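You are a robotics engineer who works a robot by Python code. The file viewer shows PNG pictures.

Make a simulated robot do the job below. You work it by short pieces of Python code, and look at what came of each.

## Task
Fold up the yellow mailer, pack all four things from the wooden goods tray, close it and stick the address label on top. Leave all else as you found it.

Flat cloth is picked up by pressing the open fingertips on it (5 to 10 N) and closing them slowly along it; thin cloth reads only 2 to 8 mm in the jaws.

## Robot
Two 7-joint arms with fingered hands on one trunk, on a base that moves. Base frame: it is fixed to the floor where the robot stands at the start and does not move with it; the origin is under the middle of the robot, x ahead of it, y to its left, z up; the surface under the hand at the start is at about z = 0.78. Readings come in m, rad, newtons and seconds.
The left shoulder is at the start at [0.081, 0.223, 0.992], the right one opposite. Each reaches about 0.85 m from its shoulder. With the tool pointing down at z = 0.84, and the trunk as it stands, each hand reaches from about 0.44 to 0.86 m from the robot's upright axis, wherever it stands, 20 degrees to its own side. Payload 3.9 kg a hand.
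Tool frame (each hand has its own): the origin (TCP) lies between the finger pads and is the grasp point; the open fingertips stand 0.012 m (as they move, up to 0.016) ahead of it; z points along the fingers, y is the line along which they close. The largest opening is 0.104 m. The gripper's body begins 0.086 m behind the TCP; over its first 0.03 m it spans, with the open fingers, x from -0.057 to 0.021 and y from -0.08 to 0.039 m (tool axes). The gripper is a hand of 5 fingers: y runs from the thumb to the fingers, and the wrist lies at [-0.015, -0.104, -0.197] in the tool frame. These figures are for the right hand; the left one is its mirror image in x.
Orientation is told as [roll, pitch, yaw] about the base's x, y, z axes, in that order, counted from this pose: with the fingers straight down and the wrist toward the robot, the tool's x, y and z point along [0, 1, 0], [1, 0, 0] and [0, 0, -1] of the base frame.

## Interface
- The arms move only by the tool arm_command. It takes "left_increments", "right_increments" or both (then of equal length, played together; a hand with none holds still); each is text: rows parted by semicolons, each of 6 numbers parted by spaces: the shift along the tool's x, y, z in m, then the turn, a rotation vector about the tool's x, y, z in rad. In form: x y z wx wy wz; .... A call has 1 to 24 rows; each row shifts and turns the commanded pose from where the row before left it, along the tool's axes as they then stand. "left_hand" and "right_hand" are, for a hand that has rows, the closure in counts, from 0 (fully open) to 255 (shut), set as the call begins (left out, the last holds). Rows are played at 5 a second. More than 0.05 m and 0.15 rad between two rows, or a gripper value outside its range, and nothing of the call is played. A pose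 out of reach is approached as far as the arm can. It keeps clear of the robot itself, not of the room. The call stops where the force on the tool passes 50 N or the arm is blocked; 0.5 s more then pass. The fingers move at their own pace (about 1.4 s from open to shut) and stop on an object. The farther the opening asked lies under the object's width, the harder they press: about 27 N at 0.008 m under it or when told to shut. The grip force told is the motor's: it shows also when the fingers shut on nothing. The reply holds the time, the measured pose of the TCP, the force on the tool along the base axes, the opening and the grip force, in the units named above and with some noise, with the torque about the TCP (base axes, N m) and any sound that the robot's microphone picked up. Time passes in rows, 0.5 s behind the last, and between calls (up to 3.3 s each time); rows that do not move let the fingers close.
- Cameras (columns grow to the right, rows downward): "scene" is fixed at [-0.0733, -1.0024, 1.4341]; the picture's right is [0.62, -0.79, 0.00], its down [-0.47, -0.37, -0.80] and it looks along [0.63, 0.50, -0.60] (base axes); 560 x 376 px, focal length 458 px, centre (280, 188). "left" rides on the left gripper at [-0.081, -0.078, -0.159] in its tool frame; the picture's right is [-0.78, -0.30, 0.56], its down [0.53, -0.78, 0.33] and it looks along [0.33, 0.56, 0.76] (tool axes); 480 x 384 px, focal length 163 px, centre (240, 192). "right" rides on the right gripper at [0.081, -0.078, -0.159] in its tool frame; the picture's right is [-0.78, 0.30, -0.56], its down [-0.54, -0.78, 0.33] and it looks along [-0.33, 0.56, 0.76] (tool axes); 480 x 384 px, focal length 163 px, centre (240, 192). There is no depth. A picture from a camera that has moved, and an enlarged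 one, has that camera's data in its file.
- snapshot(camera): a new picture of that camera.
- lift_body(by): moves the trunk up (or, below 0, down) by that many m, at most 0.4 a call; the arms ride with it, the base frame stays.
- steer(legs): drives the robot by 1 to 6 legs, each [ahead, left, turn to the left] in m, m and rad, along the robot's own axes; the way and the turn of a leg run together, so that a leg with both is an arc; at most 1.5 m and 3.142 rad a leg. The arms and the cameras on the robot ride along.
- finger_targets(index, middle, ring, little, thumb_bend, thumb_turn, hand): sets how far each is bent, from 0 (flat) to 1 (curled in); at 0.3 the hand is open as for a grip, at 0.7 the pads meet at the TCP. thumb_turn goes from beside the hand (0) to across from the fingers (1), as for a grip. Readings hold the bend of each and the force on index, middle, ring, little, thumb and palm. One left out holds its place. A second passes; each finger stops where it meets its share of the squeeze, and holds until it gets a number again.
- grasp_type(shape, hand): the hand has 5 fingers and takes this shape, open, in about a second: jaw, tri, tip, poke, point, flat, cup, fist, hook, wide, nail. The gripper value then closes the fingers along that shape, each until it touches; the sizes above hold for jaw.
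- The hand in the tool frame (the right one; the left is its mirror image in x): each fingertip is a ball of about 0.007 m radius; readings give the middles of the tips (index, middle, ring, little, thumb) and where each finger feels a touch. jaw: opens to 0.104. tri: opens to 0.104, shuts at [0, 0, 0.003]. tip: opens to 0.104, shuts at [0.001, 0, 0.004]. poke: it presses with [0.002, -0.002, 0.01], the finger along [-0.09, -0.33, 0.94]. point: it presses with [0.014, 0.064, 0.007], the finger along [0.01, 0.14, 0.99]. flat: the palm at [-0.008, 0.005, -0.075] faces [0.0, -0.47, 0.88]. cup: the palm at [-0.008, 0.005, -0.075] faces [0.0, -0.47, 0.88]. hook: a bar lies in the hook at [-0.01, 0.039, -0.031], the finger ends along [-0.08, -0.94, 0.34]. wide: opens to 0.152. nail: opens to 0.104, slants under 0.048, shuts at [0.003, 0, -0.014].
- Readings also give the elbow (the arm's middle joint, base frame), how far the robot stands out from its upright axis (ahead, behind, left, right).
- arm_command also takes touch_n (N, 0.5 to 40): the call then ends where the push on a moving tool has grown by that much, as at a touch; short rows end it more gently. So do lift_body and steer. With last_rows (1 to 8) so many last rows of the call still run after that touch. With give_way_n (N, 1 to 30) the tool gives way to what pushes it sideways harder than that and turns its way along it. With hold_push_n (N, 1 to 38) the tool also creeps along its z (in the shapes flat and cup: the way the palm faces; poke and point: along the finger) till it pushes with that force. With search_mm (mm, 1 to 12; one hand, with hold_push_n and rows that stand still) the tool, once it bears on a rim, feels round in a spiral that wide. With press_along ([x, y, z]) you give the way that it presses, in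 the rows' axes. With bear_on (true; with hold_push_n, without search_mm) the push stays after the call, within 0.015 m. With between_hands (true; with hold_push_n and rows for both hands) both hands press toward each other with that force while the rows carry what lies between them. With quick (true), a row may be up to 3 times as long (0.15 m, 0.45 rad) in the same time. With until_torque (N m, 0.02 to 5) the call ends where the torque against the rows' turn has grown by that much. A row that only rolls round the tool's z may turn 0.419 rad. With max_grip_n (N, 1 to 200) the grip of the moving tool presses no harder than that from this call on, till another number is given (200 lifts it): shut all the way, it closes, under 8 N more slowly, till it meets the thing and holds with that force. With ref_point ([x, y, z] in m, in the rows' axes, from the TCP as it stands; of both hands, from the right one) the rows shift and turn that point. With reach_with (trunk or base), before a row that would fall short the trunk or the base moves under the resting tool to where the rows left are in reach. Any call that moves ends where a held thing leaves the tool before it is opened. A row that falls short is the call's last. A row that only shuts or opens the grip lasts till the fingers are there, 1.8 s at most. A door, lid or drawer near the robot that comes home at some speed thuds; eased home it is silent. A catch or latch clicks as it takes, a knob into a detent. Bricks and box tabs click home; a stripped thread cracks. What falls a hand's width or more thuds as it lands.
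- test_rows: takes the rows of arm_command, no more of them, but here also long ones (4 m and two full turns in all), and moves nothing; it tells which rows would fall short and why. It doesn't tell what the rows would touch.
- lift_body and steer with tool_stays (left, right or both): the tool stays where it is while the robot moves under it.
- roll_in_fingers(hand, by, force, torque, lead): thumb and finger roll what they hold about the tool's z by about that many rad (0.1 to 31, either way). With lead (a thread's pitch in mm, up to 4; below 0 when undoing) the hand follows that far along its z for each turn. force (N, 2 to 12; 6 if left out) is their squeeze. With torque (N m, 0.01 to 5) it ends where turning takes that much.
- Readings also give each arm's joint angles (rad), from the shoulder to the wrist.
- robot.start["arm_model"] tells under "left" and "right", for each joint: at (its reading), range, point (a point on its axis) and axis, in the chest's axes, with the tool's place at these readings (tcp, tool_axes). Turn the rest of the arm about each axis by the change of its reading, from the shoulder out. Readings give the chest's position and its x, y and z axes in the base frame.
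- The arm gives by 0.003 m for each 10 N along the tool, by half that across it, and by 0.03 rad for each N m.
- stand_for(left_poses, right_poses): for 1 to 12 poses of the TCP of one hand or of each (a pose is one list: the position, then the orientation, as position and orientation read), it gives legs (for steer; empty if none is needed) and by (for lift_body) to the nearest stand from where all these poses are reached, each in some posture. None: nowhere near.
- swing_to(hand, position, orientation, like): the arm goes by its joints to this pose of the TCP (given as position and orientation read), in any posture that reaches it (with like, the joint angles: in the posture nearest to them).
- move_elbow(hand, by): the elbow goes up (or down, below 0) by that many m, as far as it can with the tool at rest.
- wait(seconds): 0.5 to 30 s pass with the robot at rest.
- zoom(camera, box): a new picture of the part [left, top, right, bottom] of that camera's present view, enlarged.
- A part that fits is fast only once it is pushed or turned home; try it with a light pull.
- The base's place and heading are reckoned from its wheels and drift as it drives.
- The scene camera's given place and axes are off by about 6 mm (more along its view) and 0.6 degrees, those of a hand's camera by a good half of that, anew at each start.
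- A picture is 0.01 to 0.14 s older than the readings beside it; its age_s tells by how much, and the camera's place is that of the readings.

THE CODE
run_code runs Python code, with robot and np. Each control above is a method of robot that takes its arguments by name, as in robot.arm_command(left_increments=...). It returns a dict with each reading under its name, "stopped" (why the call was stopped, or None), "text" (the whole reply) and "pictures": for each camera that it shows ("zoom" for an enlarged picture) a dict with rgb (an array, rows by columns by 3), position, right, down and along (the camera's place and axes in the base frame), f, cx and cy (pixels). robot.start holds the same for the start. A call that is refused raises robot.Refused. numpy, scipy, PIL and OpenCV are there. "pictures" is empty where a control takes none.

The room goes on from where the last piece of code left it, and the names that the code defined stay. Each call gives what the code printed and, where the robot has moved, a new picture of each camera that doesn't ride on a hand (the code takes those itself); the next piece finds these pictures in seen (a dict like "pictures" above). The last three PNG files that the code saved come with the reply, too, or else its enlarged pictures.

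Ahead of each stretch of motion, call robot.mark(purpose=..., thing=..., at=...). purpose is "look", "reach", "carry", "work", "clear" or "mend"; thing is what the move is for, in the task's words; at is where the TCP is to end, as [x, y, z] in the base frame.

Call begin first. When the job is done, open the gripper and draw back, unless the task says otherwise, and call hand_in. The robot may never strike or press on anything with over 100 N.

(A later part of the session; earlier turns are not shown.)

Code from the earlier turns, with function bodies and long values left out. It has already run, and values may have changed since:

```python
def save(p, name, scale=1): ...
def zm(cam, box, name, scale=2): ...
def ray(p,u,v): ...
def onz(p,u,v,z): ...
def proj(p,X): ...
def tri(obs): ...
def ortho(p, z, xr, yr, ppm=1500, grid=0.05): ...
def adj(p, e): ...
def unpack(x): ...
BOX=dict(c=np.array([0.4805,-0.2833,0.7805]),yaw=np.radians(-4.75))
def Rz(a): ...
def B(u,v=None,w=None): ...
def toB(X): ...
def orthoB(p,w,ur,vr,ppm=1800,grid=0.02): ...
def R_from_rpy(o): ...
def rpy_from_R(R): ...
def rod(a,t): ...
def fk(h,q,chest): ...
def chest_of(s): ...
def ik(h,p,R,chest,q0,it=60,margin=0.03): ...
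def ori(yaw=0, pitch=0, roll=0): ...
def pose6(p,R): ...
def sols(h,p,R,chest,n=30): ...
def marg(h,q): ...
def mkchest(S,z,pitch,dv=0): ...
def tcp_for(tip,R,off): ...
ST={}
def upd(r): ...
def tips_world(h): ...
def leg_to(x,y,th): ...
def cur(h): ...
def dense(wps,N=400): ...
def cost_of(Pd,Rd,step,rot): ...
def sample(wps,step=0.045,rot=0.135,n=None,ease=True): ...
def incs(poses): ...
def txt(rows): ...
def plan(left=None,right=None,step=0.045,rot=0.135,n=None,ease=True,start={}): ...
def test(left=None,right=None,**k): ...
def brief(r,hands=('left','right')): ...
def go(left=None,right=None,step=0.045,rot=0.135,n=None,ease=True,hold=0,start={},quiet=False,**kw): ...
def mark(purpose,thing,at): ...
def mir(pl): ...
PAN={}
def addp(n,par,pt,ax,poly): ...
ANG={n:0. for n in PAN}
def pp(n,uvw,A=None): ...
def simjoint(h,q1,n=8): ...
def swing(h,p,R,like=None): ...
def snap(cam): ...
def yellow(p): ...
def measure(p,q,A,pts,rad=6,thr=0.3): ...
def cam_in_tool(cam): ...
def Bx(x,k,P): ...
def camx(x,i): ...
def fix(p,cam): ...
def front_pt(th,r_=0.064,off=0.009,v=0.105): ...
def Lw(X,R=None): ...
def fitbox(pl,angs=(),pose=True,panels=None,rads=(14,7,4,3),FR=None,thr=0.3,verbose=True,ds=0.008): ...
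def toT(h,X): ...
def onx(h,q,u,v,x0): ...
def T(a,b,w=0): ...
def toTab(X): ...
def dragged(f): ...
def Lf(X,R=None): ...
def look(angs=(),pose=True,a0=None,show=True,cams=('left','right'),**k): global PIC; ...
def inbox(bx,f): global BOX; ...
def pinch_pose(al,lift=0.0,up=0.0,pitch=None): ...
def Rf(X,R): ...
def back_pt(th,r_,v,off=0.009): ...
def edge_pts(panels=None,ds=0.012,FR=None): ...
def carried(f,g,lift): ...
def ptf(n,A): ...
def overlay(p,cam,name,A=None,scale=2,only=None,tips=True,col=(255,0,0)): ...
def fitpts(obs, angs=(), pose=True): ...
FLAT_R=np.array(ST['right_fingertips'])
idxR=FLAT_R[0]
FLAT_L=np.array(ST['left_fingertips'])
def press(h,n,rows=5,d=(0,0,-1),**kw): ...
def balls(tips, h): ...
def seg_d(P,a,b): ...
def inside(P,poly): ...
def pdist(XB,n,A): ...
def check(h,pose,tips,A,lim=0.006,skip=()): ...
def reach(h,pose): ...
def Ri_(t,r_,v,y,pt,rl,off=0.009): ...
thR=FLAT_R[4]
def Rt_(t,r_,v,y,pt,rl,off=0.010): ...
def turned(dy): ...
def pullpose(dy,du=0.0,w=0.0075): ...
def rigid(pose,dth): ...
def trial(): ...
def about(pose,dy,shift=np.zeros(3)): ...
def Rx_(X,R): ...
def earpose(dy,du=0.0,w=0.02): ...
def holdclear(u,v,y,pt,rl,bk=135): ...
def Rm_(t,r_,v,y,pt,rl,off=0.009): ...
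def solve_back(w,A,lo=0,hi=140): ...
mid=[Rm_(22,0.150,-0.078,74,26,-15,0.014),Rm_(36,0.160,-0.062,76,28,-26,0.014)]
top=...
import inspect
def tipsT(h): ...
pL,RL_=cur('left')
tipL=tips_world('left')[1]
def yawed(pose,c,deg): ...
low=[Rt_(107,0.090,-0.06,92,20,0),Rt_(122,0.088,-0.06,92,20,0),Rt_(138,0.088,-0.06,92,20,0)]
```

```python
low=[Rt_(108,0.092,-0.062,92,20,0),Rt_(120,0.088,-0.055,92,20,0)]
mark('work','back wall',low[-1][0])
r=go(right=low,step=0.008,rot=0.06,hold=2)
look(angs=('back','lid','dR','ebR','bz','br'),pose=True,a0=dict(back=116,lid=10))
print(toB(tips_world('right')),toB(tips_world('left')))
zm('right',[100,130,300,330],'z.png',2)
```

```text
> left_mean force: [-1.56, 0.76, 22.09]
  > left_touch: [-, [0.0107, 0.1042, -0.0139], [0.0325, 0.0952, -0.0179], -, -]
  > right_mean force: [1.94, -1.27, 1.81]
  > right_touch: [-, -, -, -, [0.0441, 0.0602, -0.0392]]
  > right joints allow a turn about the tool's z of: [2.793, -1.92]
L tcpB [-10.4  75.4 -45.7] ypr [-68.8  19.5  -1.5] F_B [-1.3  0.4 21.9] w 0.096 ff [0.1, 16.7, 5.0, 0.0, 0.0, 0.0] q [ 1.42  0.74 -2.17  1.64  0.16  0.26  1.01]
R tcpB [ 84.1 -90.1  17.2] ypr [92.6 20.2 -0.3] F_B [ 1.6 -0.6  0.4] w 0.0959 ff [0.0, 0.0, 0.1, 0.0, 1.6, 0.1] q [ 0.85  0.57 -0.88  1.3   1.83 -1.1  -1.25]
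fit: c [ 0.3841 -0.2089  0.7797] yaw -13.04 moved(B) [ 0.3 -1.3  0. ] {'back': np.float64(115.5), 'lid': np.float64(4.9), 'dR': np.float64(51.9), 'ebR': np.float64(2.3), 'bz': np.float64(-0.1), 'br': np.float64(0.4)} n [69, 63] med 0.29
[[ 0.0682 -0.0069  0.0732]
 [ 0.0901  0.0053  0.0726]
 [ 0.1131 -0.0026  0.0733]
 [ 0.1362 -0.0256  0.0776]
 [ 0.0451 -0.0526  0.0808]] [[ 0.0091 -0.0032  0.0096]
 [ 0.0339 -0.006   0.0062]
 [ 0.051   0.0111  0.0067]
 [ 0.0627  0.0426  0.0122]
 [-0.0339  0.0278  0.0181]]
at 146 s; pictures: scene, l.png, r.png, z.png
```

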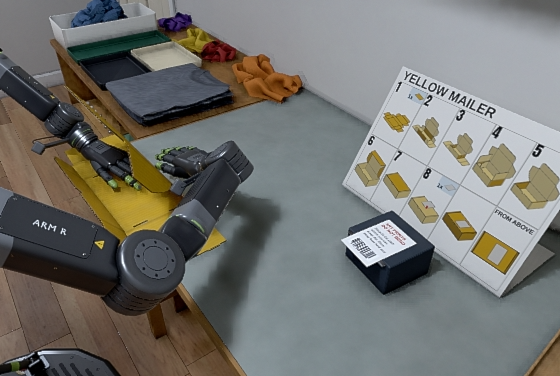

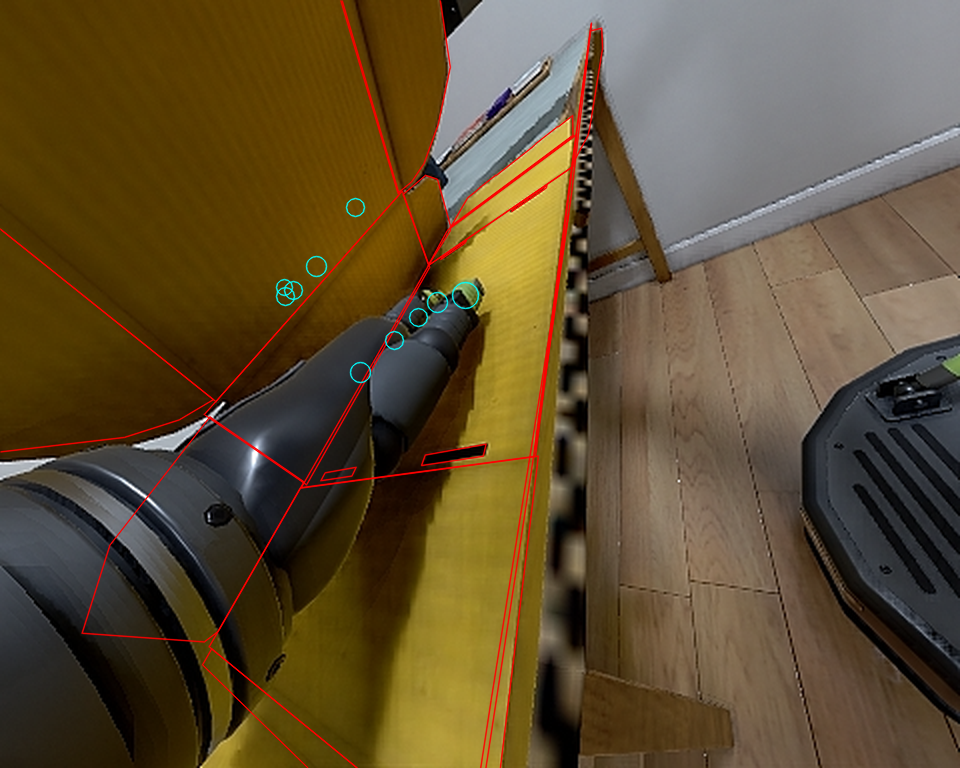

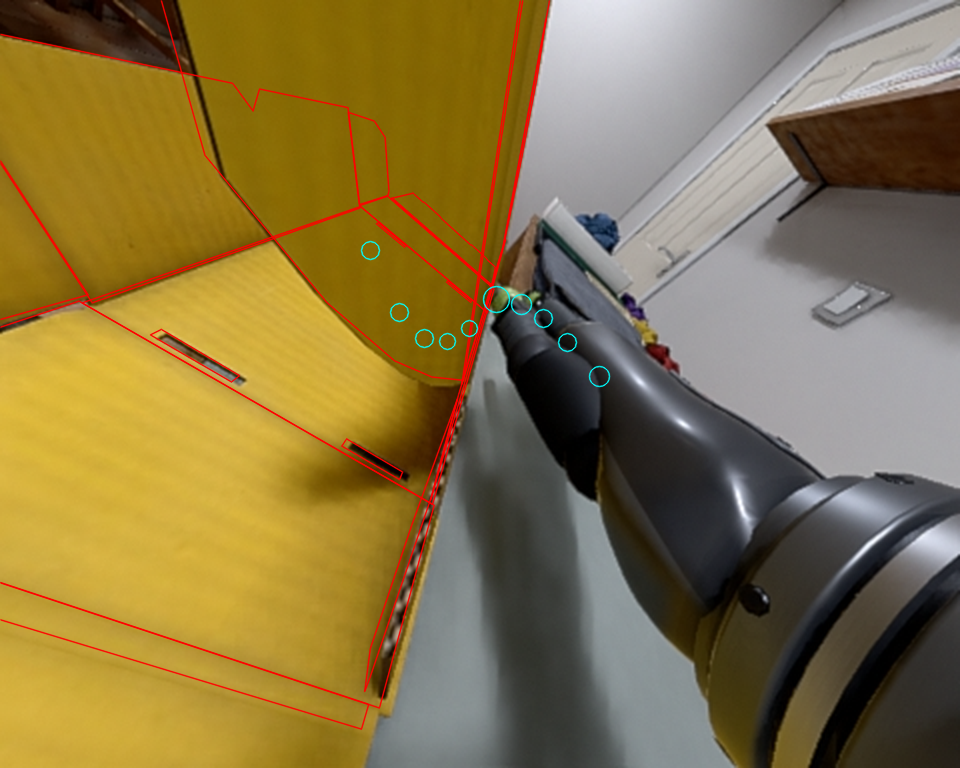

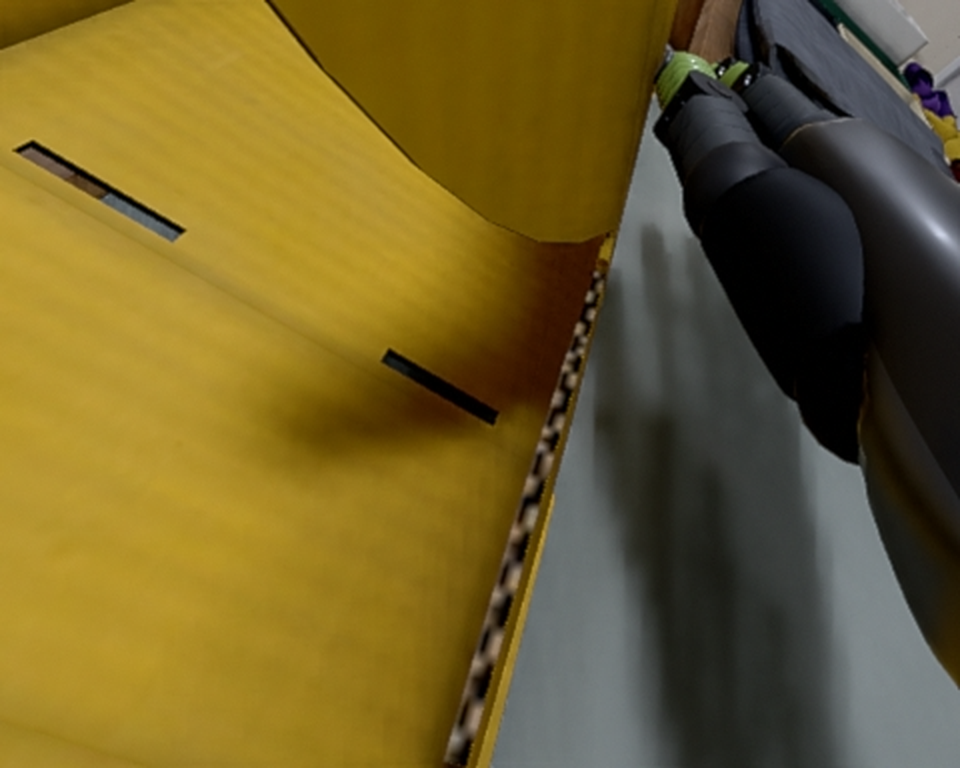

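```python
ANG.update(bz=0,br=0,dR=38)
look(angs=('back','lid','dR','ebR','front','efR'),pose=True,a0=dict(front=52),show=False)
JAW_R=np.array([[0.006,0.059,0.003],[-0.011,0.059,0.004],[-0.028,0.06,0],[-0.043,0.057,-0.019],[0,-0.06,0.002]])
JAW_L=JAW_R*[-1,1,1]
def pushed(h,w,tips,panel,A,lo=-20,hi=150,also=()):
    # smallest angle of the panel at which the hand is wholly on its outer side
    N,C,Rr=balls(tips,h); XB=toB(w[0]+C@w[1].T); last=(None,None)
    for th in np.arange(hi,lo,-1.0):
        for n in (panel,)+tuple(also):
            d,sg,X=pdist(XB,n,dict(A,**{panel:th})); dd=d-Rr; i=np.argmin(dd)
            if dd[i]<0: return th+1,N[i],n,np.round(X[i,:2]*1000)
    return None
def Lh(u,v,y,pt,rl=0,w=0.0095): R=ori(y,pt,rl); return (tcp_for(B(u,v,w),R,JAW_L[1]),R)
for y in (0,-15,-30):
  for pt in (8,0,-8,-15):
    for u in (0.0,0.015):
        w=Lh(u,0.02,y,pt); print(y,pt,u,pushed('left',w,JAW_L,'front',ANG,hi=120),check('left',w,JAW_L,dict(ANG,back=70,front=120),skip=('front','base')),round(reach('left',w),3))
w=Lh(0.005,0.02,0,0)
robot.test_rows(left_increments=txt(incs([cur('left'),(w[0]+[0,0,.06],w[1]),w])))['text']
```

```text
fit: c [ 0.3847 -0.2108  0.7797] yaw -14.76 moved(B) [ 1.  -1.7  0. ] {'back': np.float64(119.4), 'lid': np.float64(0.8), 'dR': np.float64(27.5), 'ebR': np.float64(-4.4), 'front': np.float64(51.2), 'efR': np.float64(-4.9)} n [71, 63] med 0.44
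0 8 0.0 (np.float64(87.0), 'th0.2', 'front', array([-153.,    7.])) ['table:mid1.0 +2'] 0.333
0 8 0.015 (np.float64(99.0), 'th0.2', 'front', array([-150.,    7.])) ['table:mid1.0 +2'] 0.344
0 0 0.0 (np.float64(90.0), 'th0.2', 'front', array([-166.,    7.])) ['table:mid1.0 +2'] 0.34
0 0 0.015 (np.float64(101.0), 'th0.2', 'front', array([-165.,    7.])) ['table:mid1.0 +2'] 0.352
0 -8 0.0 (np.float64(91.0), 'th0.4', 'front', array([-158.,    7.])) ['table:mid1.0 +2'] 0.356
0 -8 0.015 (np.float64(102.0), 'th0.4', 'front', array([-157.,    7.])) ['table:mid1.0 +2'] 0.368
0 -15 0.0 (np.float64(89.0), 'th0.6', 'front', array([-154.,    8.])) ['table:mid1.0 +2'] 0.374
0 -15 0.015 (np.float64(101.0), 'th0.6', 'front', array([-153.,    8.])) ['table:mid1.0 +2'] 0.388
-15 8 0.0 (np.float64(121.0), 'idx0.2', 'front', array([-162.,    7.])) ['table:mid1.0 +2'] 0.322
-15 8 0.015 (np.float64(99.0), 'th0.2', 'front', array([-150.,   33.])) ['table:mid1.0 +2'] 0.334
-15 0 0.0 (np.float64(90.0), 'th0.2', 'front', array([-166.,   31.])) ['table:mid1.0 +2'] 0.332
-15 0 0.015 (np.float64(101.0), 'th0.2', 'front', array([-165.,   31.])) ['table:mid1.0 +2'] 0.344
-15 -8 0.0 (np.float64(91.0), 'th0.4', 'front', array([-158.,   31.])) ['table:mid1.0 +2'] 0.349
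-15 -8 0.015 (np.float64(102.0), 'th0.4', 'front', array([-157.,   31.])) ['table:mid1.0 +2'] 0.362
-15 -15 0.0 (np.float64(89.0), 'th0.6', 'front', array([-154.,   32.])) ['table:mid1.0 +2'] 0.37
-15 -15 0.015 (np.float64(101.0), 'th0.6', 'front', array([-153.,   32.])) ['table:mid1.0 +2'] 0.383
-30 8 0.0 (np.float64(121.0), 'idx0.2', 'front', array([-161.,   18.])) ['table:mid1.0 +2'] 0.33
-30 8 0.015 (np.float64(105.0), 'th0.2', 'front', array([-150.,   59.])) ['table:mid1.0 +2'] 0.342
-30 0 0.0 (np.float64(95.0), 'th0.2', 'front', array([-165.,   54.])) ['table:mid1.0 +2'] 0.338
-30 0 0.015 (np.float64(105.0), 'th0.2', 'front', array([-165.,   54.])) ['table:mid1.0 +2'] 0.351
-30 -8 0.0 (np.float64(96.0), 'th0.4', 'front', array([-157.,   54.])) ['table:mid1.0 +2'] 0.355
-30 -8 0.015 (np.float64(106.0), 'th0.4', 'front', array([-158.,   54.])) ['table:mid1.0 +2'] 0.368
-30 -15 0.0 (np.float64(94.0), 'th0.6', 'front', array([-153.,   55.])) ['table:mid1.0 +2'] 0.374
-30 -15 0.015 (np.float64(106.0), 'th0.6', 'front', array([-153.,   55.])) ['table:mid1.0 +2'] 0.388
at 146 s; pictures: scene
```

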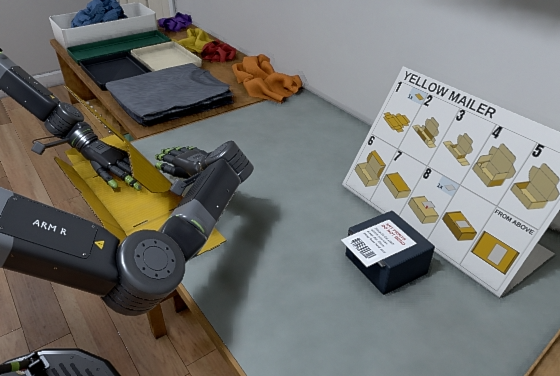

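```python
BOX['yaw']=np.radians(-13.5); BOX['c']=np.array([0.3843,-0.2098,0.7797])
pL,RL_=cur('left'); tipL=tips_world('left')[1]
w=yawed((pL,RL_),tipL,13)
mark('work','base of the mailer, held down',w[0])
r=go(left=[yawed((pL,RL_),tipL,6.5),w],n=5,hold=3,hold_push_n=23,press_along=[float(x) for x in RL_.T@[0,0,-1.]],bear_on=True)
fin=[Rt_(129,0.088,-0.055,92,20,0),Rt_(139,0.088,-0.055,92,20,0)]
mark('work','back wall',fin[-1][0])
r=go(right=fin,step=0.008,hold=2,touch_n=6)
look(angs=('back','lid','dR','ebR','front','efR'),pose=True,a0=dict(back=133,lid=5,ebR=0))
print(toB(tips_world('right')),toB(tips_world('left')))
```

```text
> left_mean force: [-0.83, 0.61, 22.57]
  > left_touch: [[-0.0116, 0.0946, -0.02], [0.0108, 0.1053, -0.0157], [0.0332, 0.0959, -0.0205], -, -]
  > right_mean force: [2.1, 0.64, 0.79]
  > right_touch: [-, -, -, -, [0.0411, 0.0608, -0.0389]]
  > left joints allow a turn about the tool's z of: [4.887, -2.967]
L tcpB [-29.8  65.3 -48.4] ypr [-54.8  19.4  -0.8] F_B [ 0.3 -0.5 23.9] w 0.0 ff [2.2, 17.7, 3.5, 0.0, 0.0, 0.1] q [ 1.19  0.85 -1.91  1.83  0.12 -0.08  1.  ]
R tcpB [ 85.8 -85.6  16.8] ypr [93.7 20.1 -0.5] F_B [2.1 1.4 1.1] w 0.0959 ff [0.1, 0.0, 0.0, 0.1, 1.7, 0.0] q [ 0.85  0.57 -0.88  1.31  1.83 -1.1  -1.25]
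  > left_mean force: [-0.71, -0.03, 23.52]
  > left_touch: [[-0.0115, 0.0939, -0.0205], [0.0114, 0.1046, -0.0168], [0.0324, 0.0955, -0.0205], -, -]
  > right_mean force: [2.46, -0.45, 1.42]
  > right_touch: [-, -, -, -, [0.0411, 0.0608, -0.0391]]
  > right joints allow a turn about the tool's z of: [3.665, -2.094]
L tcpB [-29.7  65.2 -48.2] ypr [-54.6  19.4  -0.6] F_B [-0.8  0.3 23.4] w 0.0961 ff [1.6, 17.4, 4.6, 0.0, 0.0, 0.0] q [ 1.2   0.85 -1.91  1.83  0.12 -0.09  1.  ]
R tcpB [ 62.9 -92.4   3.9] ypr [91.9 20.1  0. ] F_B [2.5 0.4 2.5] w 0.0959 ff [0.1, 0.1, 0.0, 0.0, 2.9, 0.0] q [ 0.78  0.64 -0.9   1.42  1.82 -1.02 -1.2 ]
fit: c [ 0.3903 -0.2118  0.7797] yaw -12.87 moved(B) [ 6.3 -0.5  0. ] {'back': np.float64(137.3), 'lid': np.float64(1.5), 'dR': np.float64(38.2), 'ebR': np.float64(-1.0), 'front': np.float64(51.0), 'efR': np.float64(3.5)} n [62, 75] med 0.35
[[ 0.042  -0.0112  0.0598]
 [ 0.0643  0.0001  0.059 ]
 [ 0.087  -0.0086  0.0597]
 [ 0.1092 -0.0326  0.0638]
 [ 0.0197 -0.0545  0.0684]] [[ 0.0022 -0.0082  0.0081]
 [ 0.028  -0.0034  0.0051]
 [ 0.039   0.0167  0.0061]
 [ 0.0444  0.0486  0.0103]
 [-0.0468  0.0131  0.0149]]
at 150 s; pictures: scene, l.png, r.png
```

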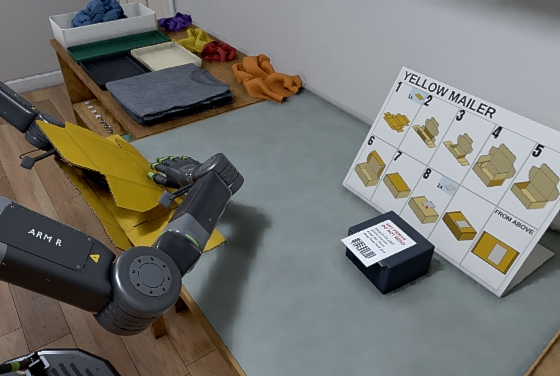

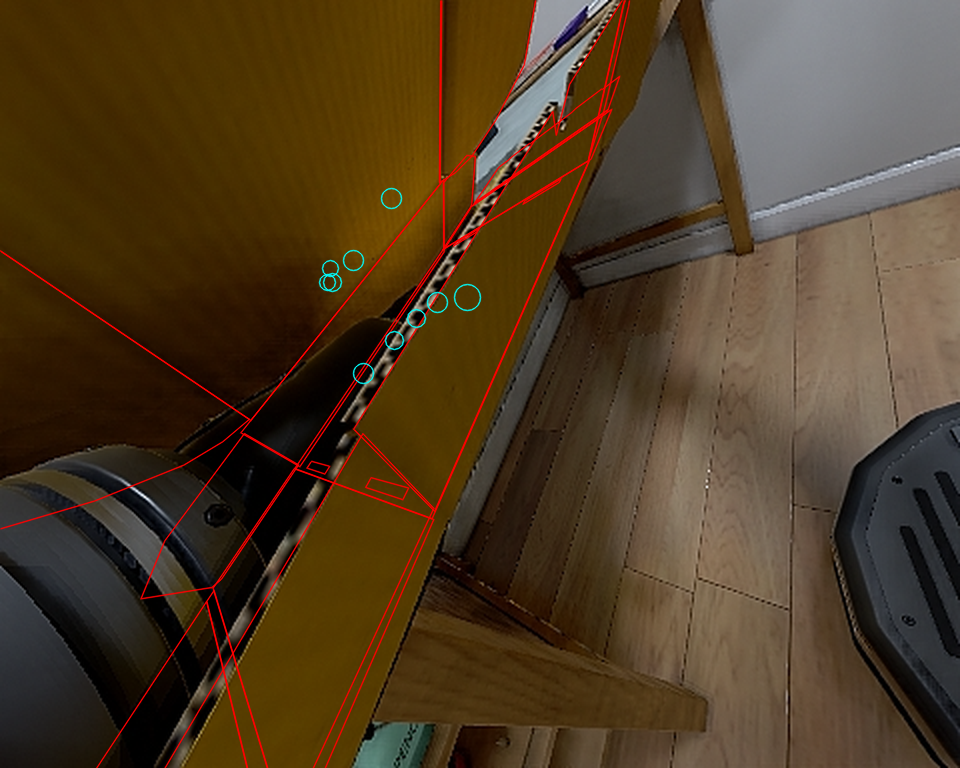

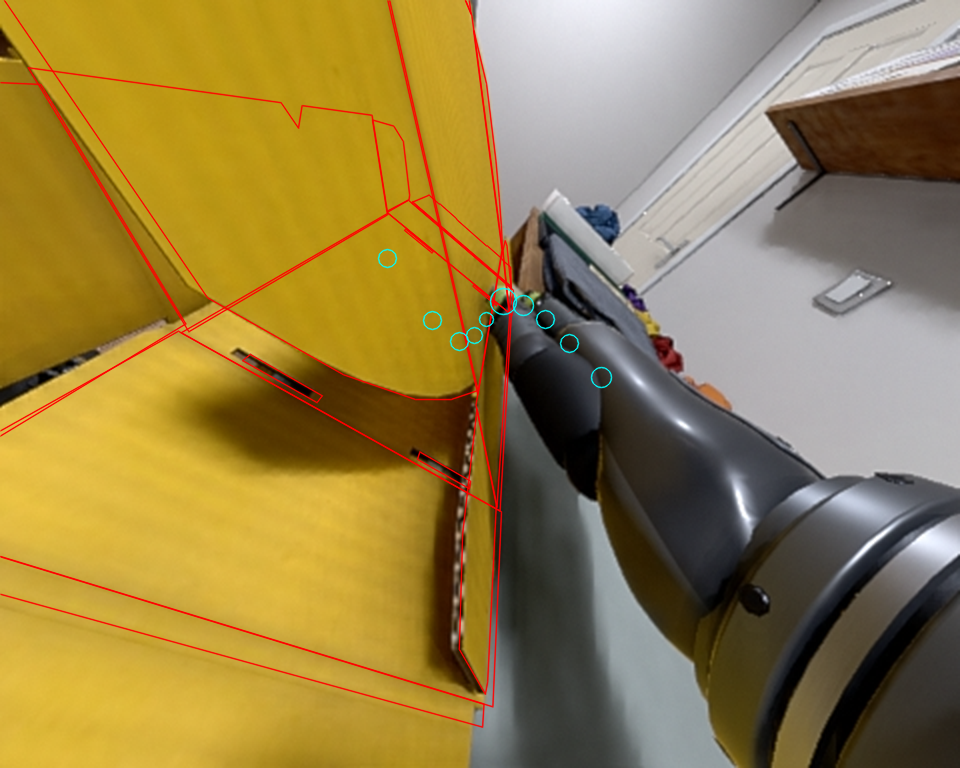

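```python
for k in range(3):
    r=upd(robot.wait(seconds=2.5)); print(r['clock'],r['right_finger forces'],r.get('right_mean force'))
BOX['yaw']=np.radians(-13.3); BOX['c']=np.array([0.3853,-0.2105,0.7797])
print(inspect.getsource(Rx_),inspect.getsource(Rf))
A=dict(ANG,back=70,lid=2,ebR=5,dR=35,front=51,efR=-3)
for (u,v,w_,y,pt) in [(0.135,-0.165,0.045,90,14),(0.10,-0.165,0.045,90,12),(0.06,-0.155,0.045,90,10),(0.03,-0.135,0.045,90,8),(0.012,-0.10,0.04,90,6),(0.005,-0.075,0.03,90,5),(0.005,-0.06,0.02,90,5),(0.005,-0.06,0.013,90,5),(0.0,-0.055,0.013,90,5),(0.01,-0.065,0.013,90,5)]:
    R=ori(y,pt,0); w=(tcp_for(B(u,v,w_),R,idxR),R)
    print((u,v,w_),pushed('right',w,FLAT_R,'ebR',A),check('right',w,FLAT_R,A,skip=('ebR',),lim=0.01),np.round(toB(w[0]+FLAT_R@R.T)[:,2]*1000))
```

```text
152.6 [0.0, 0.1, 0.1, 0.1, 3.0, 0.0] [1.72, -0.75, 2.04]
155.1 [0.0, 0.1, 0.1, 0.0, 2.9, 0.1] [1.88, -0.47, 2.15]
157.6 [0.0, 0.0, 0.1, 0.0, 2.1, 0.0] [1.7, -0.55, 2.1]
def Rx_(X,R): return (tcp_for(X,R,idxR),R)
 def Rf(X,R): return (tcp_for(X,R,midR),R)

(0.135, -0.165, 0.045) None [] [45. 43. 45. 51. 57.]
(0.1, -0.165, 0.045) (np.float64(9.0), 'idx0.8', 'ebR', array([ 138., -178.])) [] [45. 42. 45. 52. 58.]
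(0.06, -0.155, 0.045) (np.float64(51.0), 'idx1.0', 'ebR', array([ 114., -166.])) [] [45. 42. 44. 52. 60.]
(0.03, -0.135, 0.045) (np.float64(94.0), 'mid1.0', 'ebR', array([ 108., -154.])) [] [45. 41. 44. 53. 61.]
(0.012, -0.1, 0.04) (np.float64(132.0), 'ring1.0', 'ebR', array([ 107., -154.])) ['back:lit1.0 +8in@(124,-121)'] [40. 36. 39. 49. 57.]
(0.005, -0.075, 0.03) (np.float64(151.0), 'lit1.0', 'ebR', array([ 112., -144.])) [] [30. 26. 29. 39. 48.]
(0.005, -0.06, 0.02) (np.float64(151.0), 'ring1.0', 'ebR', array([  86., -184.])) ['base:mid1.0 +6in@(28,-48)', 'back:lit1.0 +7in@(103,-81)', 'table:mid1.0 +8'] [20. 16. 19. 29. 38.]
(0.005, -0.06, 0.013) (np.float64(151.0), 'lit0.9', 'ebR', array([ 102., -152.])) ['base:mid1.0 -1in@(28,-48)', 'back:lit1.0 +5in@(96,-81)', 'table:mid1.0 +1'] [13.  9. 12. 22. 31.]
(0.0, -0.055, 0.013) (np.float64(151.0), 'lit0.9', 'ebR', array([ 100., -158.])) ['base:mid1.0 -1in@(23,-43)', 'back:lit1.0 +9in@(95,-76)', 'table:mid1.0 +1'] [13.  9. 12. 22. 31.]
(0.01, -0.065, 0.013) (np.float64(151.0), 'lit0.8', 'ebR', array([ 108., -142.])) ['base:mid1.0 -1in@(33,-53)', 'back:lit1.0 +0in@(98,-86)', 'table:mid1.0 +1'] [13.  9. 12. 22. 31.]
at 158 s; pictures: scene
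```

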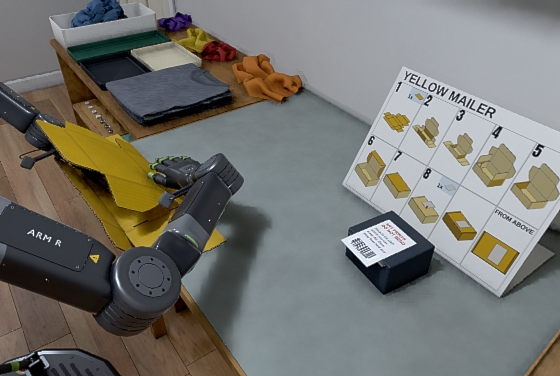

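```python
def Ix(u,v,w_,y,pt,rl=0): R=ori(y,pt,rl); return (tcp_for(B(u,v,w_),R,idxR),R)
rel=[Rt_(115,0.088,-0.06,92,20,0),Rt_(88,0.086,-0.075,90,20,-4),Rt_(64,0.082,-0.115,86,18,-6,0.012),Ix(0.150,-0.150,0.05,88,15,-2),Ix(0.130,-0.168,0.047,90,14)]
for w in sample([rel[1]]+rel[2:],0.012,0.1,None,False)[0]:
    print(np.round(toB(w[0]+w[1]@thR)*1000),pushed('right',w,FLAT_R,'back',A,hi=100,lo=40,also=('lid','ebR','dR')))
test(right=rel,step=0.03)
```

```text
[ 92. -75.  87.] (np.float64(88.0), 'th1.0', 'lid', array([165., -75.]))
[101. -81.  83.] (np.float64(82.0), 'th1.0', 'lid', array([163., -81.]))
[109. -88.  79.] (np.float64(76.0), 'th1.0', 'lid', array([162., -88.]))
[116. -96.  75.] (np.float64(70.0), 'th1.0', 'lid', array([161., -96.]))
[ 122. -105.   72.] (np.float64(66.0), 'th1.0', 'lid', array([ 161., -105.]))
[ 126. -116.   69.] (np.float64(61.0), 'th1.0', 'lid', array([ 161., -116.]))
[ 128. -127.   67.] (np.float64(54.0), 'th1.0', 'dR', array([ 161., -124.]))
[ 128. -138.   65.] (np.float64(45.0), 'idx0.8', 'lid', array([ 183., -111.]))
[ 128. -150.   64.] None
[ 127. -161.   63.] None
[ 126. -173.   62.] None
[ 123. -184.   61.] None
[ 118. -194.   60.] None
[ 111. -203.   59.] None
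[ 102. -211.   59.] (np.float64(46.0), 'idx1.0', 'ebR', array([ 148., -167.]))
10 rows: every row is in reach
right fingertips at the last pose, as now bent (base frame): [[0.475, -0.404, 0.827], [0.499, -0.398, 0.824], [0.519, -0.413, 0.826], [0.535, -0.44, 0.833], [0.444, -0.44, 0.839]]
at 158 s; pictures: scene
```

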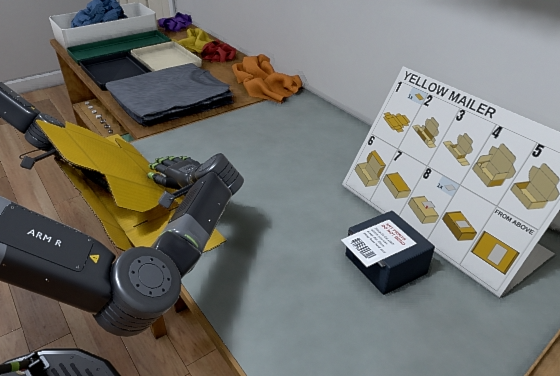

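```python
mark('reach','right back ear',rel[-1][0])
r=go(right=rel,step=0.025)
look(angs=('back','lid','dR','ebR','front','efR'),pose=True,a0=dict(back=70,lid=2,ebR=3,dR=30))
save(snap('scene'),'s.png',2)
print(toB(tips_world('right')),toB(tips_world('left')))
```

```text
> left_touch: [[-0.0122, 0.0936, -0.0193], [0.0112, 0.105, -0.0155], [0.0328, 0.0956, -0.0198], -, -]
  > right joints allow a turn about the tool's z of: [4.189, -0.524]
L tcpB [-30.8  65.3 -48.2] ypr [-55.   19.6  -0.9] F_B [ 0.  -0.6 22.4] w 0.0 ff [1.5, 19.3, 2.6, 0.1, 0.0, 0.0] q [ 1.19  0.85 -1.91  1.83  0.12 -0.08  1.  ]
R tcpB [ 142.3 -256.1   -2.1] ypr [89.9 13.8 -0.1] F_B [ 0.8 -0.1  0.3] w 0.0959 ff [0.0, 0.0, 0.1, 0.0, 0.0, 0.1] q [ 0.94  0.68 -0.82  0.91  1.89 -1.35 -1.54]
fit: c [ 0.3863 -0.2124  0.7797] yaw -12.55 moved(B) [ 1.4 -1.6  0. ] {'back': np.float64(73.3), 'lid': np.float64(3.8), 'dR': np.float64(34.5), 'ebR': np.float64(8.5), 'front': np.float64(52.4), 'efR': np.float64(-6.8)} n [77, 85] med 0.33
[[ 0.1271 -0.169   0.0445]
 [ 0.1498 -0.1586  0.0426]
 [ 0.1721 -0.1681  0.0442]
 [ 0.1934 -0.1922  0.0511]
 [ 0.0984 -0.2115  0.0573]] [[ 0.0057 -0.007   0.0084]
 [ 0.0314 -0.0024  0.0054]
 [ 0.0442  0.0167  0.0062]
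 [ 0.0483  0.0495  0.0104]
 [-0.0432  0.0147  0.0152]]
at 161 s; pictures: scene, l.png, r.png, s.png
```

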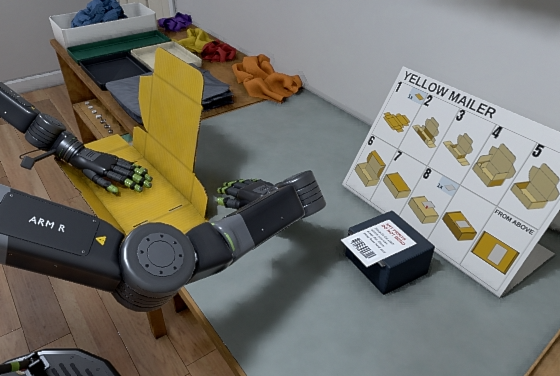

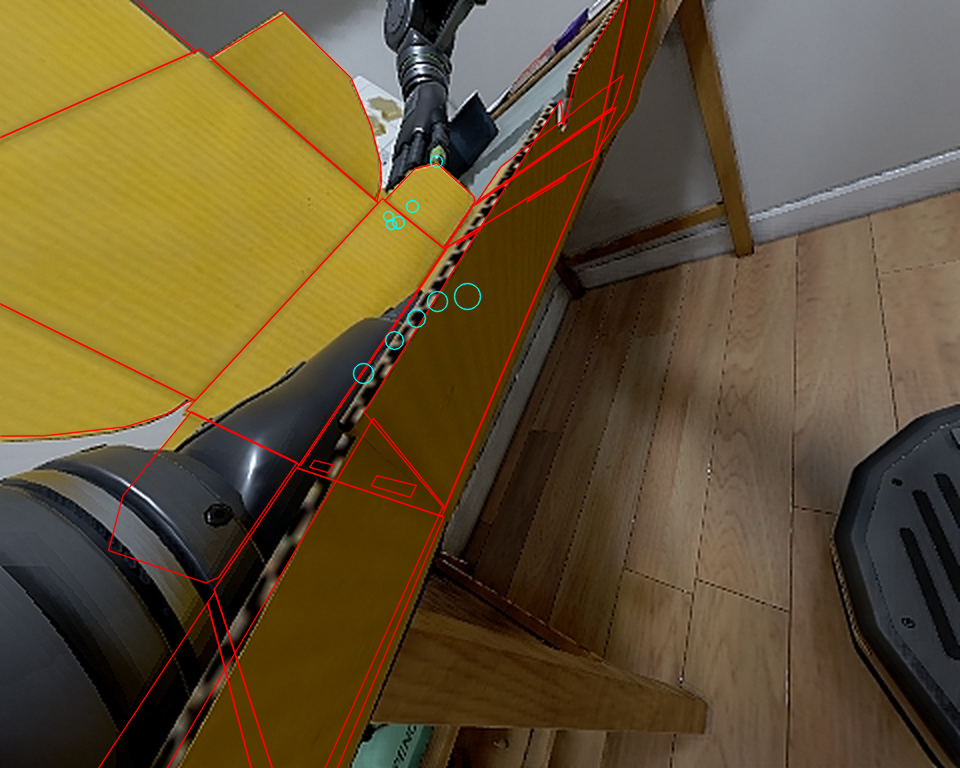

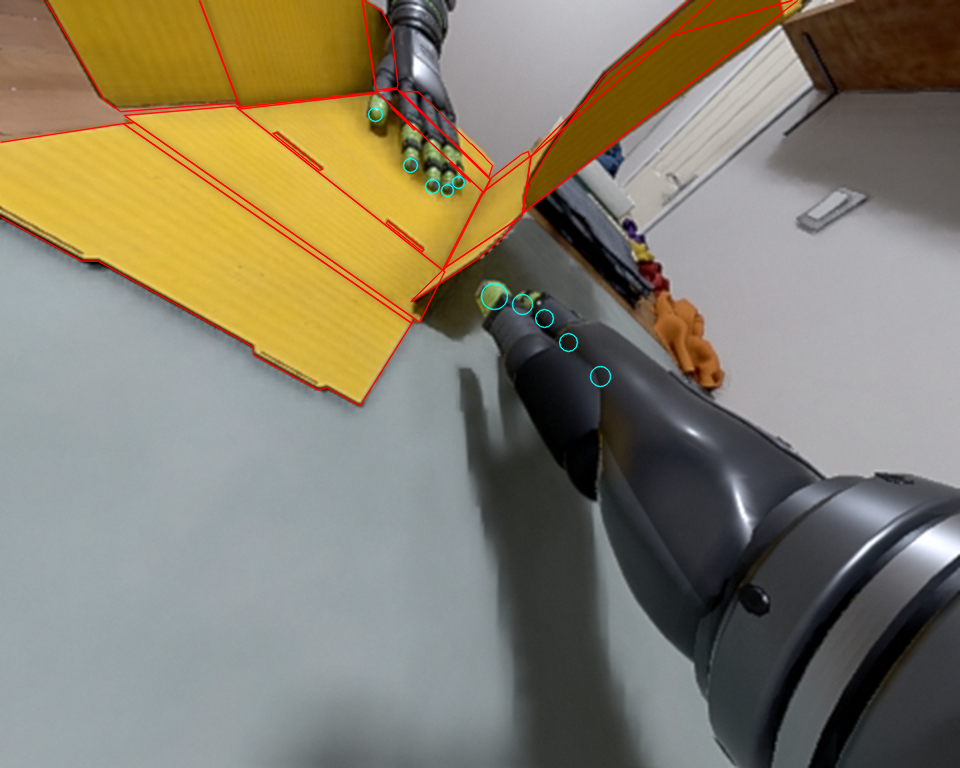

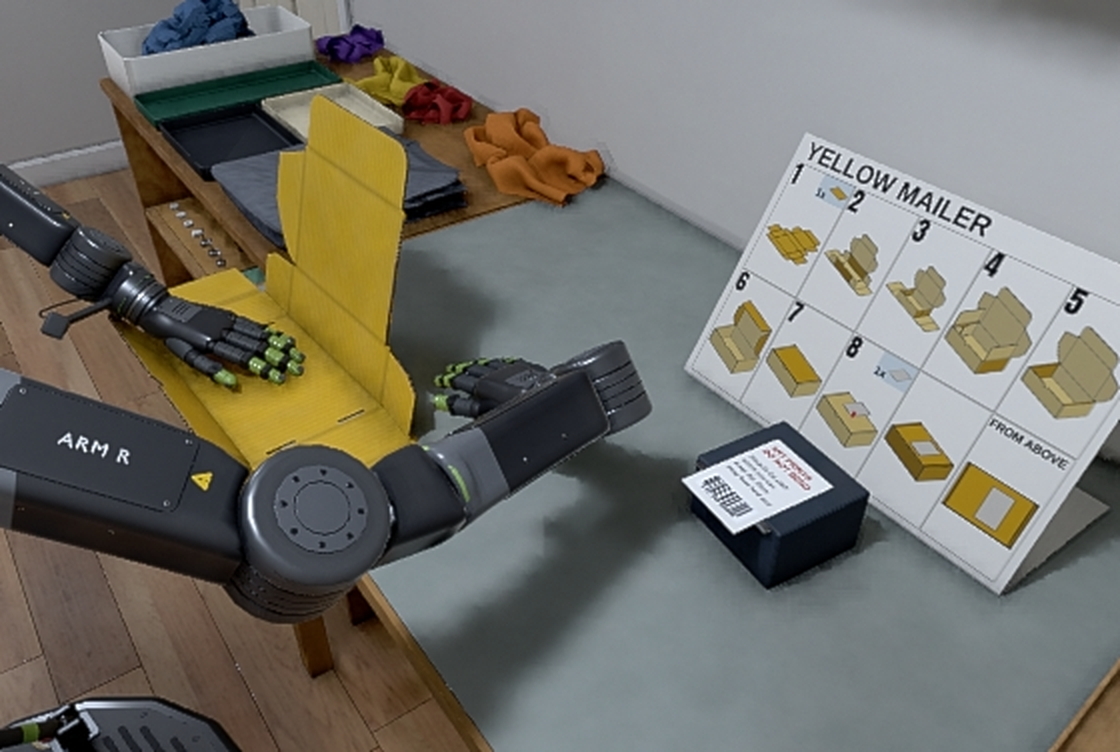

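```python
A=dict(ANG)
ear=[Ix(0.095,-0.167,0.046,90,12),Ix(0.058,-0.156,0.044,90,11),Ix(0.026,-0.134,0.040,90,10),Ix(0.006,-0.108,0.030,90,9),Ix(0.001,-0.099,0.016,90,8)]
for w in ear+[Ix(0.001,-0.099,0.012,90,8)]:
    print([pushed('right',w,FLAT_R,'ebR',dict(A,back=b),hi=160)[:2] for b in (68,73,85)],check('right',w,FLAT_R,A,skip=('ebR',),lim=0.008))
test(right=ear,step=0.025)
# left hand: flat fingers, thumb opposed and open
HL=np.vstack([FLAT_R[:4],JAW_R[4:]])*[-1,1,1]
def Lh(u,v,y,pt,rl=0,w=0.0095): R=ori(y,pt,rl); return (tcp_for(B(u,v,w),R,HL[1]),R)
for y in (0,-15):
  for pt in (0,-8,-15):
    for u in (0.025,0.04):
        w=Lh(u,0.035,y,pt); print(y,pt,u,pushed('left',w,HL,'front',ANG,hi=110),check('left',w,HL,dict(ANG,back=90,front=90),skip=('front','base')),round(reach('left',w),3),np.round(toB(w[0]+HL@w[1].T)[:,2]*1000))
w=Lh(0.03,0.035,-10,-8); w1=Lh(-0.03,0.035,-15,-8,w=0.075)
test(left=[w1,w])
```

```text
[(np.float64(15.0), 'idx0.8'), (np.float64(10.0), 'idx0.8'), (np.float64(-1.0), 'idx0.8')] []
[(np.float64(52.0), 'idx1.0'), (np.float64(50.0), 'idx1.0'), (np.float64(43.0), 'idx1.0')] []
[(np.float64(95.0), 'mid1.0'), (np.float64(96.0), 'mid1.0'), (np.float64(97.0), 'mid1.0')] []
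[(np.float64(119.0), 'mid1.0'), (np.float64(120.0), 'ring1.0'), (np.float64(124.0), 'ring1.0')] []
[(np.float64(130.0), 'ring1.0'), (np.float64(131.0), 'ring1.0'), (np.float64(132.0), 'ring1.0')] ['base:mid1.0 +3in@(24,-87)', 'table:mid1.0 +5']
[(np.float64(129.0), 'ring1.0'), (np.float64(131.0), 'ring1.0'), (np.float64(133.0), 'ring1.0')] ['base:mid1.0 -1in@(24,-87)', 'back:lit1.0 +7in@(94,-120)', 'table:mid1.0 +1']
8 rows: every row is in reach
right fingertips at the last pose, as now bent (base frame): [[0.367, -0.308, 0.797], [0.392, -0.303, 0.793], [0.411, -0.317, 0.796], [0.428, -0.344, 0.805], [0.331, -0.343, 0.814]]
0 0 0.025 (np.float64(111.0), 'idx0.0', 'front', array([-148.,   12.])) ['table:mid1.0 +2'] 0.333 [ 15.   9.  14.  26. -13.]
0 0 0.04 (np.float64(111.0), 'palm', 'front', array([-158.,   18.])) ['table:mid1.0 +2'] 0.344 [ 15.   9.  14.  26. -13.]
0 -8 0.025 (np.float64(111.0), 'idx0.0', 'front', array([-161.,   12.])) ['table:mid1.0 +2'] 0.339 [16.  9. 15. 30. 11.]
0 -8 0.04 (np.float64(94.0), 'th0.2', 'front', array([-160.,   22.])) ['table:mid1.0 +2'] 0.351 [16.  9. 15. 30. 11.]
0 -15 0.025 (np.float64(75.0), 'th0.4', 'front', array([-162.,   22.])) ['table:mid1.0 +2'] 0.352 [18.  9. 16. 33. 32.]
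0 -15 0.04 (np.float64(89.0), 'th0.4', 'front', array([-158.,   22.])) ['table:mid1.0 +2'] 0.365 [18.  9. 16. 33. 32.]
-15 0 0.025 (np.float64(111.0), 'idx0.0', 'front', array([-147.,   34.])) ['table:mid1.0 +2'] 0.321 [ 15.   9.  14.  26. -13.]
-15 0 0.04 (np.float64(111.0), 'palm', 'front', array([-158.,   43.])) ['table:mid1.0 +2'] 0.333 [ 15.   9.  14.  26. -13.]
-15 -8 0.025 (np.float64(111.0), 'idx0.0', 'front', array([-159.,   31.])) ['table:mid1.0 +2'] 0.33 [16.  9. 15. 30. 11.]
-15 -8 0.04 (np.float64(95.0), 'th0.2', 'front', array([-159.,   56.])) ['table:mid1.0 +2'] 0.342 [16.  9. 15. 30. 11.]
-15 -15 0.025 (np.float64(77.0), 'th0.4', 'front', array([-162.,   57.])) ['table:mid1.0 +2'] 0.344 [18.  9. 16. 33. 32.]
-15 -15 0.04 (np.float64(90.0), 'th0.4', 'front', array([-158.,   57.])) ['table:mid1.0 +2'] 0.358 [18.  9. 16. 33. 32.]
10 rows: every row is in reach
left fingertips at the last pose, as now bent (base frame): [[0.405, -0.203, 0.775], [0.422, -0.185, 0.769], [0.423, -0.161, 0.776], [0.414, -0.135, 0.793], [0.362, -0.217, 0.804]]
at 161 s; pictures: scene
```

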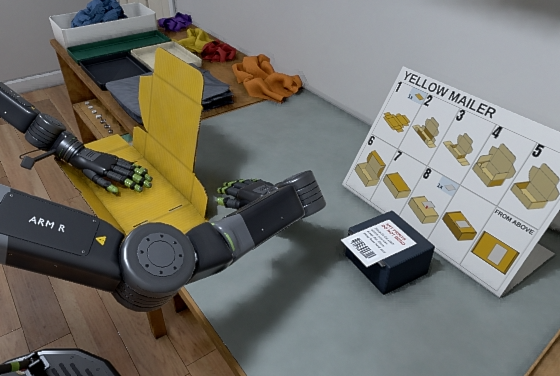

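```python
mark('work','right back ear',ear[-1][0])
r=go(right=ear,step=0.018)
look(angs=('back','ebR'),pose=True,a0=dict(back=73,ebR=128))
print(toB(tips_world('right')))
```

```text
> left_touch: [[-0.0116, 0.0937, -0.0199], [0.0112, 0.1049, -0.0157], [0.0331, 0.0966, -0.0197], -, -]
  > right_touch: [-, -, [-0.0373, 0.1064, -0.0254], -, -]
  > right joints allow a turn about the tool's z of: [2.793, -2.443]
L tcpB [-30.8  68.  -46.9] ypr [-55.3  19.4  -0.6] F_B [-1.4  1.  21.9] w 0.0958 ff [0.9, 16.9, 4.1, 0.0, 0.1, 0.0] q [ 1.19  0.85 -1.91  1.83  0.12 -0.09  1.  ]
R tcpB [  12.2 -189.1  -19.6] ypr [90.3  7.7 -0.2] F_B [-0.3 -0.7  0.5] w 0.0959 ff [0.0, 0.0, 1.0, 0.0, 0.0, 0.1] q [ 0.69  0.88 -0.91  1.63  1.71 -1.03 -1.11]
fit: c [ 0.3863 -0.211   0.7797] yaw -12.74 moved(B) [-0.3  1.4  0. ] {'back': np.float64(73.9), 'ebR': np.float64(131.1)} n [63, 132] med 0.54
[[-0.     -0.098   0.0168]
 [ 0.0231 -0.0882  0.0144]
 [ 0.0448 -0.0961  0.0196]
 [ 0.0674 -0.1198  0.0265]
 [-0.0272 -0.1403  0.0346]]
at 163 s; pictures: scene, l.png, r.png
```

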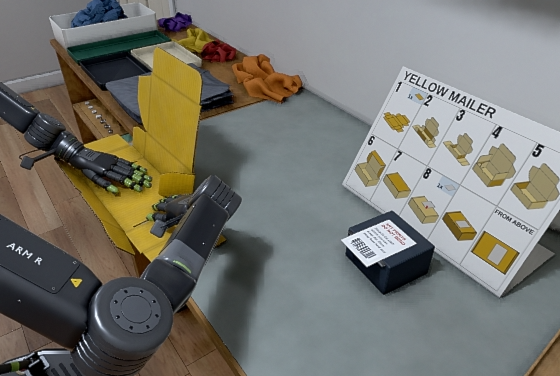

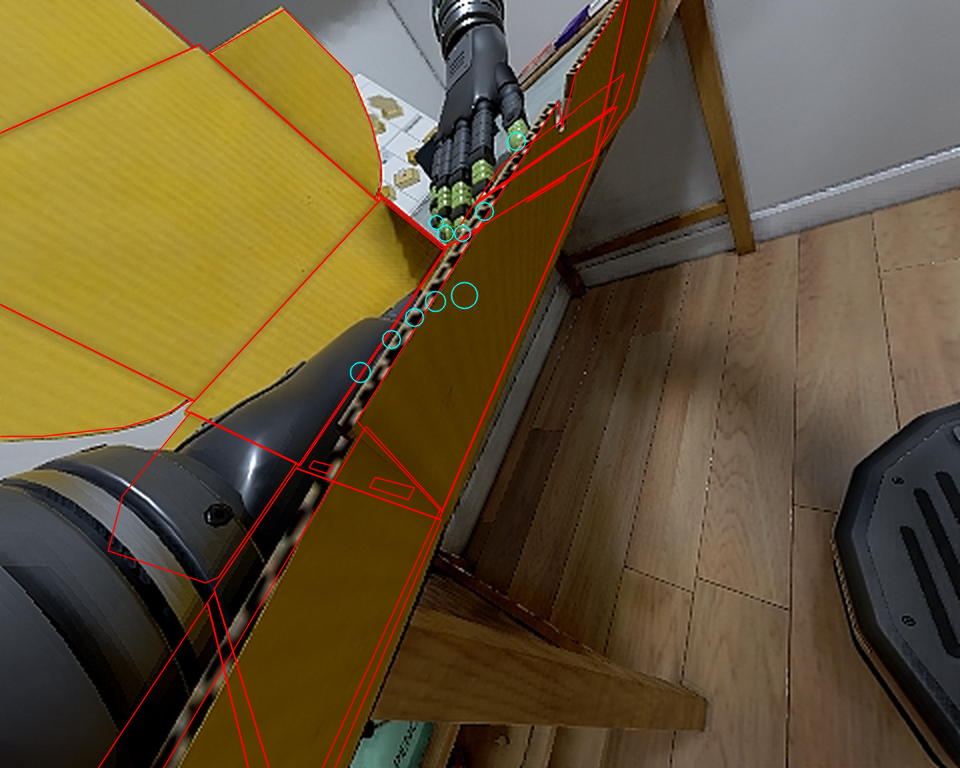

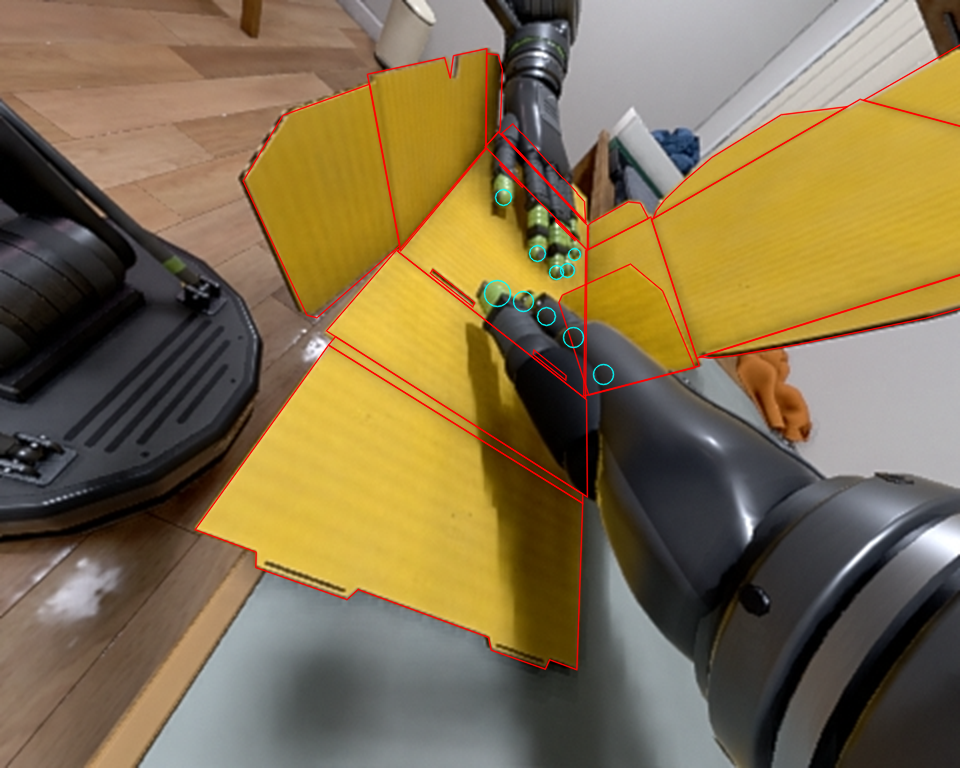

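```python
A=dict(ANG)
def Lj(u,v,y,pt,rl=0,w=0.0095): R=ori(y,pt,rl); return (tcp_for(B(u,v,w),R,JAW_L[1]),R)
pL,RL_=cur('left')
YL=-10
up=[(pL+[0,0,0.035],RL_),Lj(-0.035,0.030,-30,8,w=0.060),Lj(-0.050,0.030,YL,3,w=0.080)]
for w in sample([cur('left')]+up,0.02,0.15,None,False)[0]: print(np.round(toB(w[0])*1000),check('left',w,FLAT_L,A,lim=0.012))
down=[Lj(-0.050,0.030,YL,3,w=0.045),Lj(-0.042,0.030,YL,3,w=0.02),Lj(-0.016,0.030,YL,3,w=0.014)]
for w in [up[-1]]+down+[Lj(-0.016,0.03,YL,3)]: print(np.round(toB(w[0])*1000),pushed('left',w,JAW_L,'front',A,hi=100),check('left',w,JAW_L,dict(A,front=90),lim=0.012,skip=('front',)))
test(left=up+down)
print('table edge u at v=0.03:',[round(float(toTab(B(u,0.03,0))[0]),4) for u in (-0.04,-0.016)])
```

```text
[-31.  67. -47.] ['base:ring1.0 -8out@(42,19)', 'front:th0.0 +5in@(-102,101)', 'efL:flange +8in@(-127,161)', 'table:mid1.0 -10']
[-31.  67. -27.] ['base:mid1.0 +8in@(29,-1)', 'table:mid1.0 +10']
[-31.  66.  -7.] []
[-38.  65.  11.] []
[-52.  61.  25.] []
[-67.  57.  37.] []
[-83.  53.  48.] []
[-96.  48.  61.] []
[-105.   39.   73.] []
[-110.   29.   81.] []
[-110.   29.   81.] None []
[-110.   29.   46.] (np.float64(101.0), 'idx0.7', 'front', array([-156.,   12.])) []
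[-102.   29.   21.] (np.float64(101.0), 'idx0.3', 'front', array([-153.,   13.])) ['base:mid1.0 +10in@(-42,30)']
[-76.  29.  15.] (np.float64(69.0), 'th0.4', 'front', array([-154.,   35.])) ['base:mid1.0 +4in@(-16,30)', 'table:mid1.0 +7']
[-76.  29.  10.] (np.float64(76.0), 'th0.2', 'front', array([-166.,   33.])) ['base:mid1.0 -0in@(-16,30)', 'table:mid1.0 +2']
11 rows: every row is in reach
left fingertips at the last pose, as now bent (base frame): [[0.402, -0.216, 0.803], [0.42, -0.199, 0.799], [0.421, -0.175, 0.804], [0.409, -0.147, 0.817], [0.354, -0.227, 0.825]]
table edge u at v=0.03: [-0.0023, 0.0217]
at 163 s; pictures: scene
```

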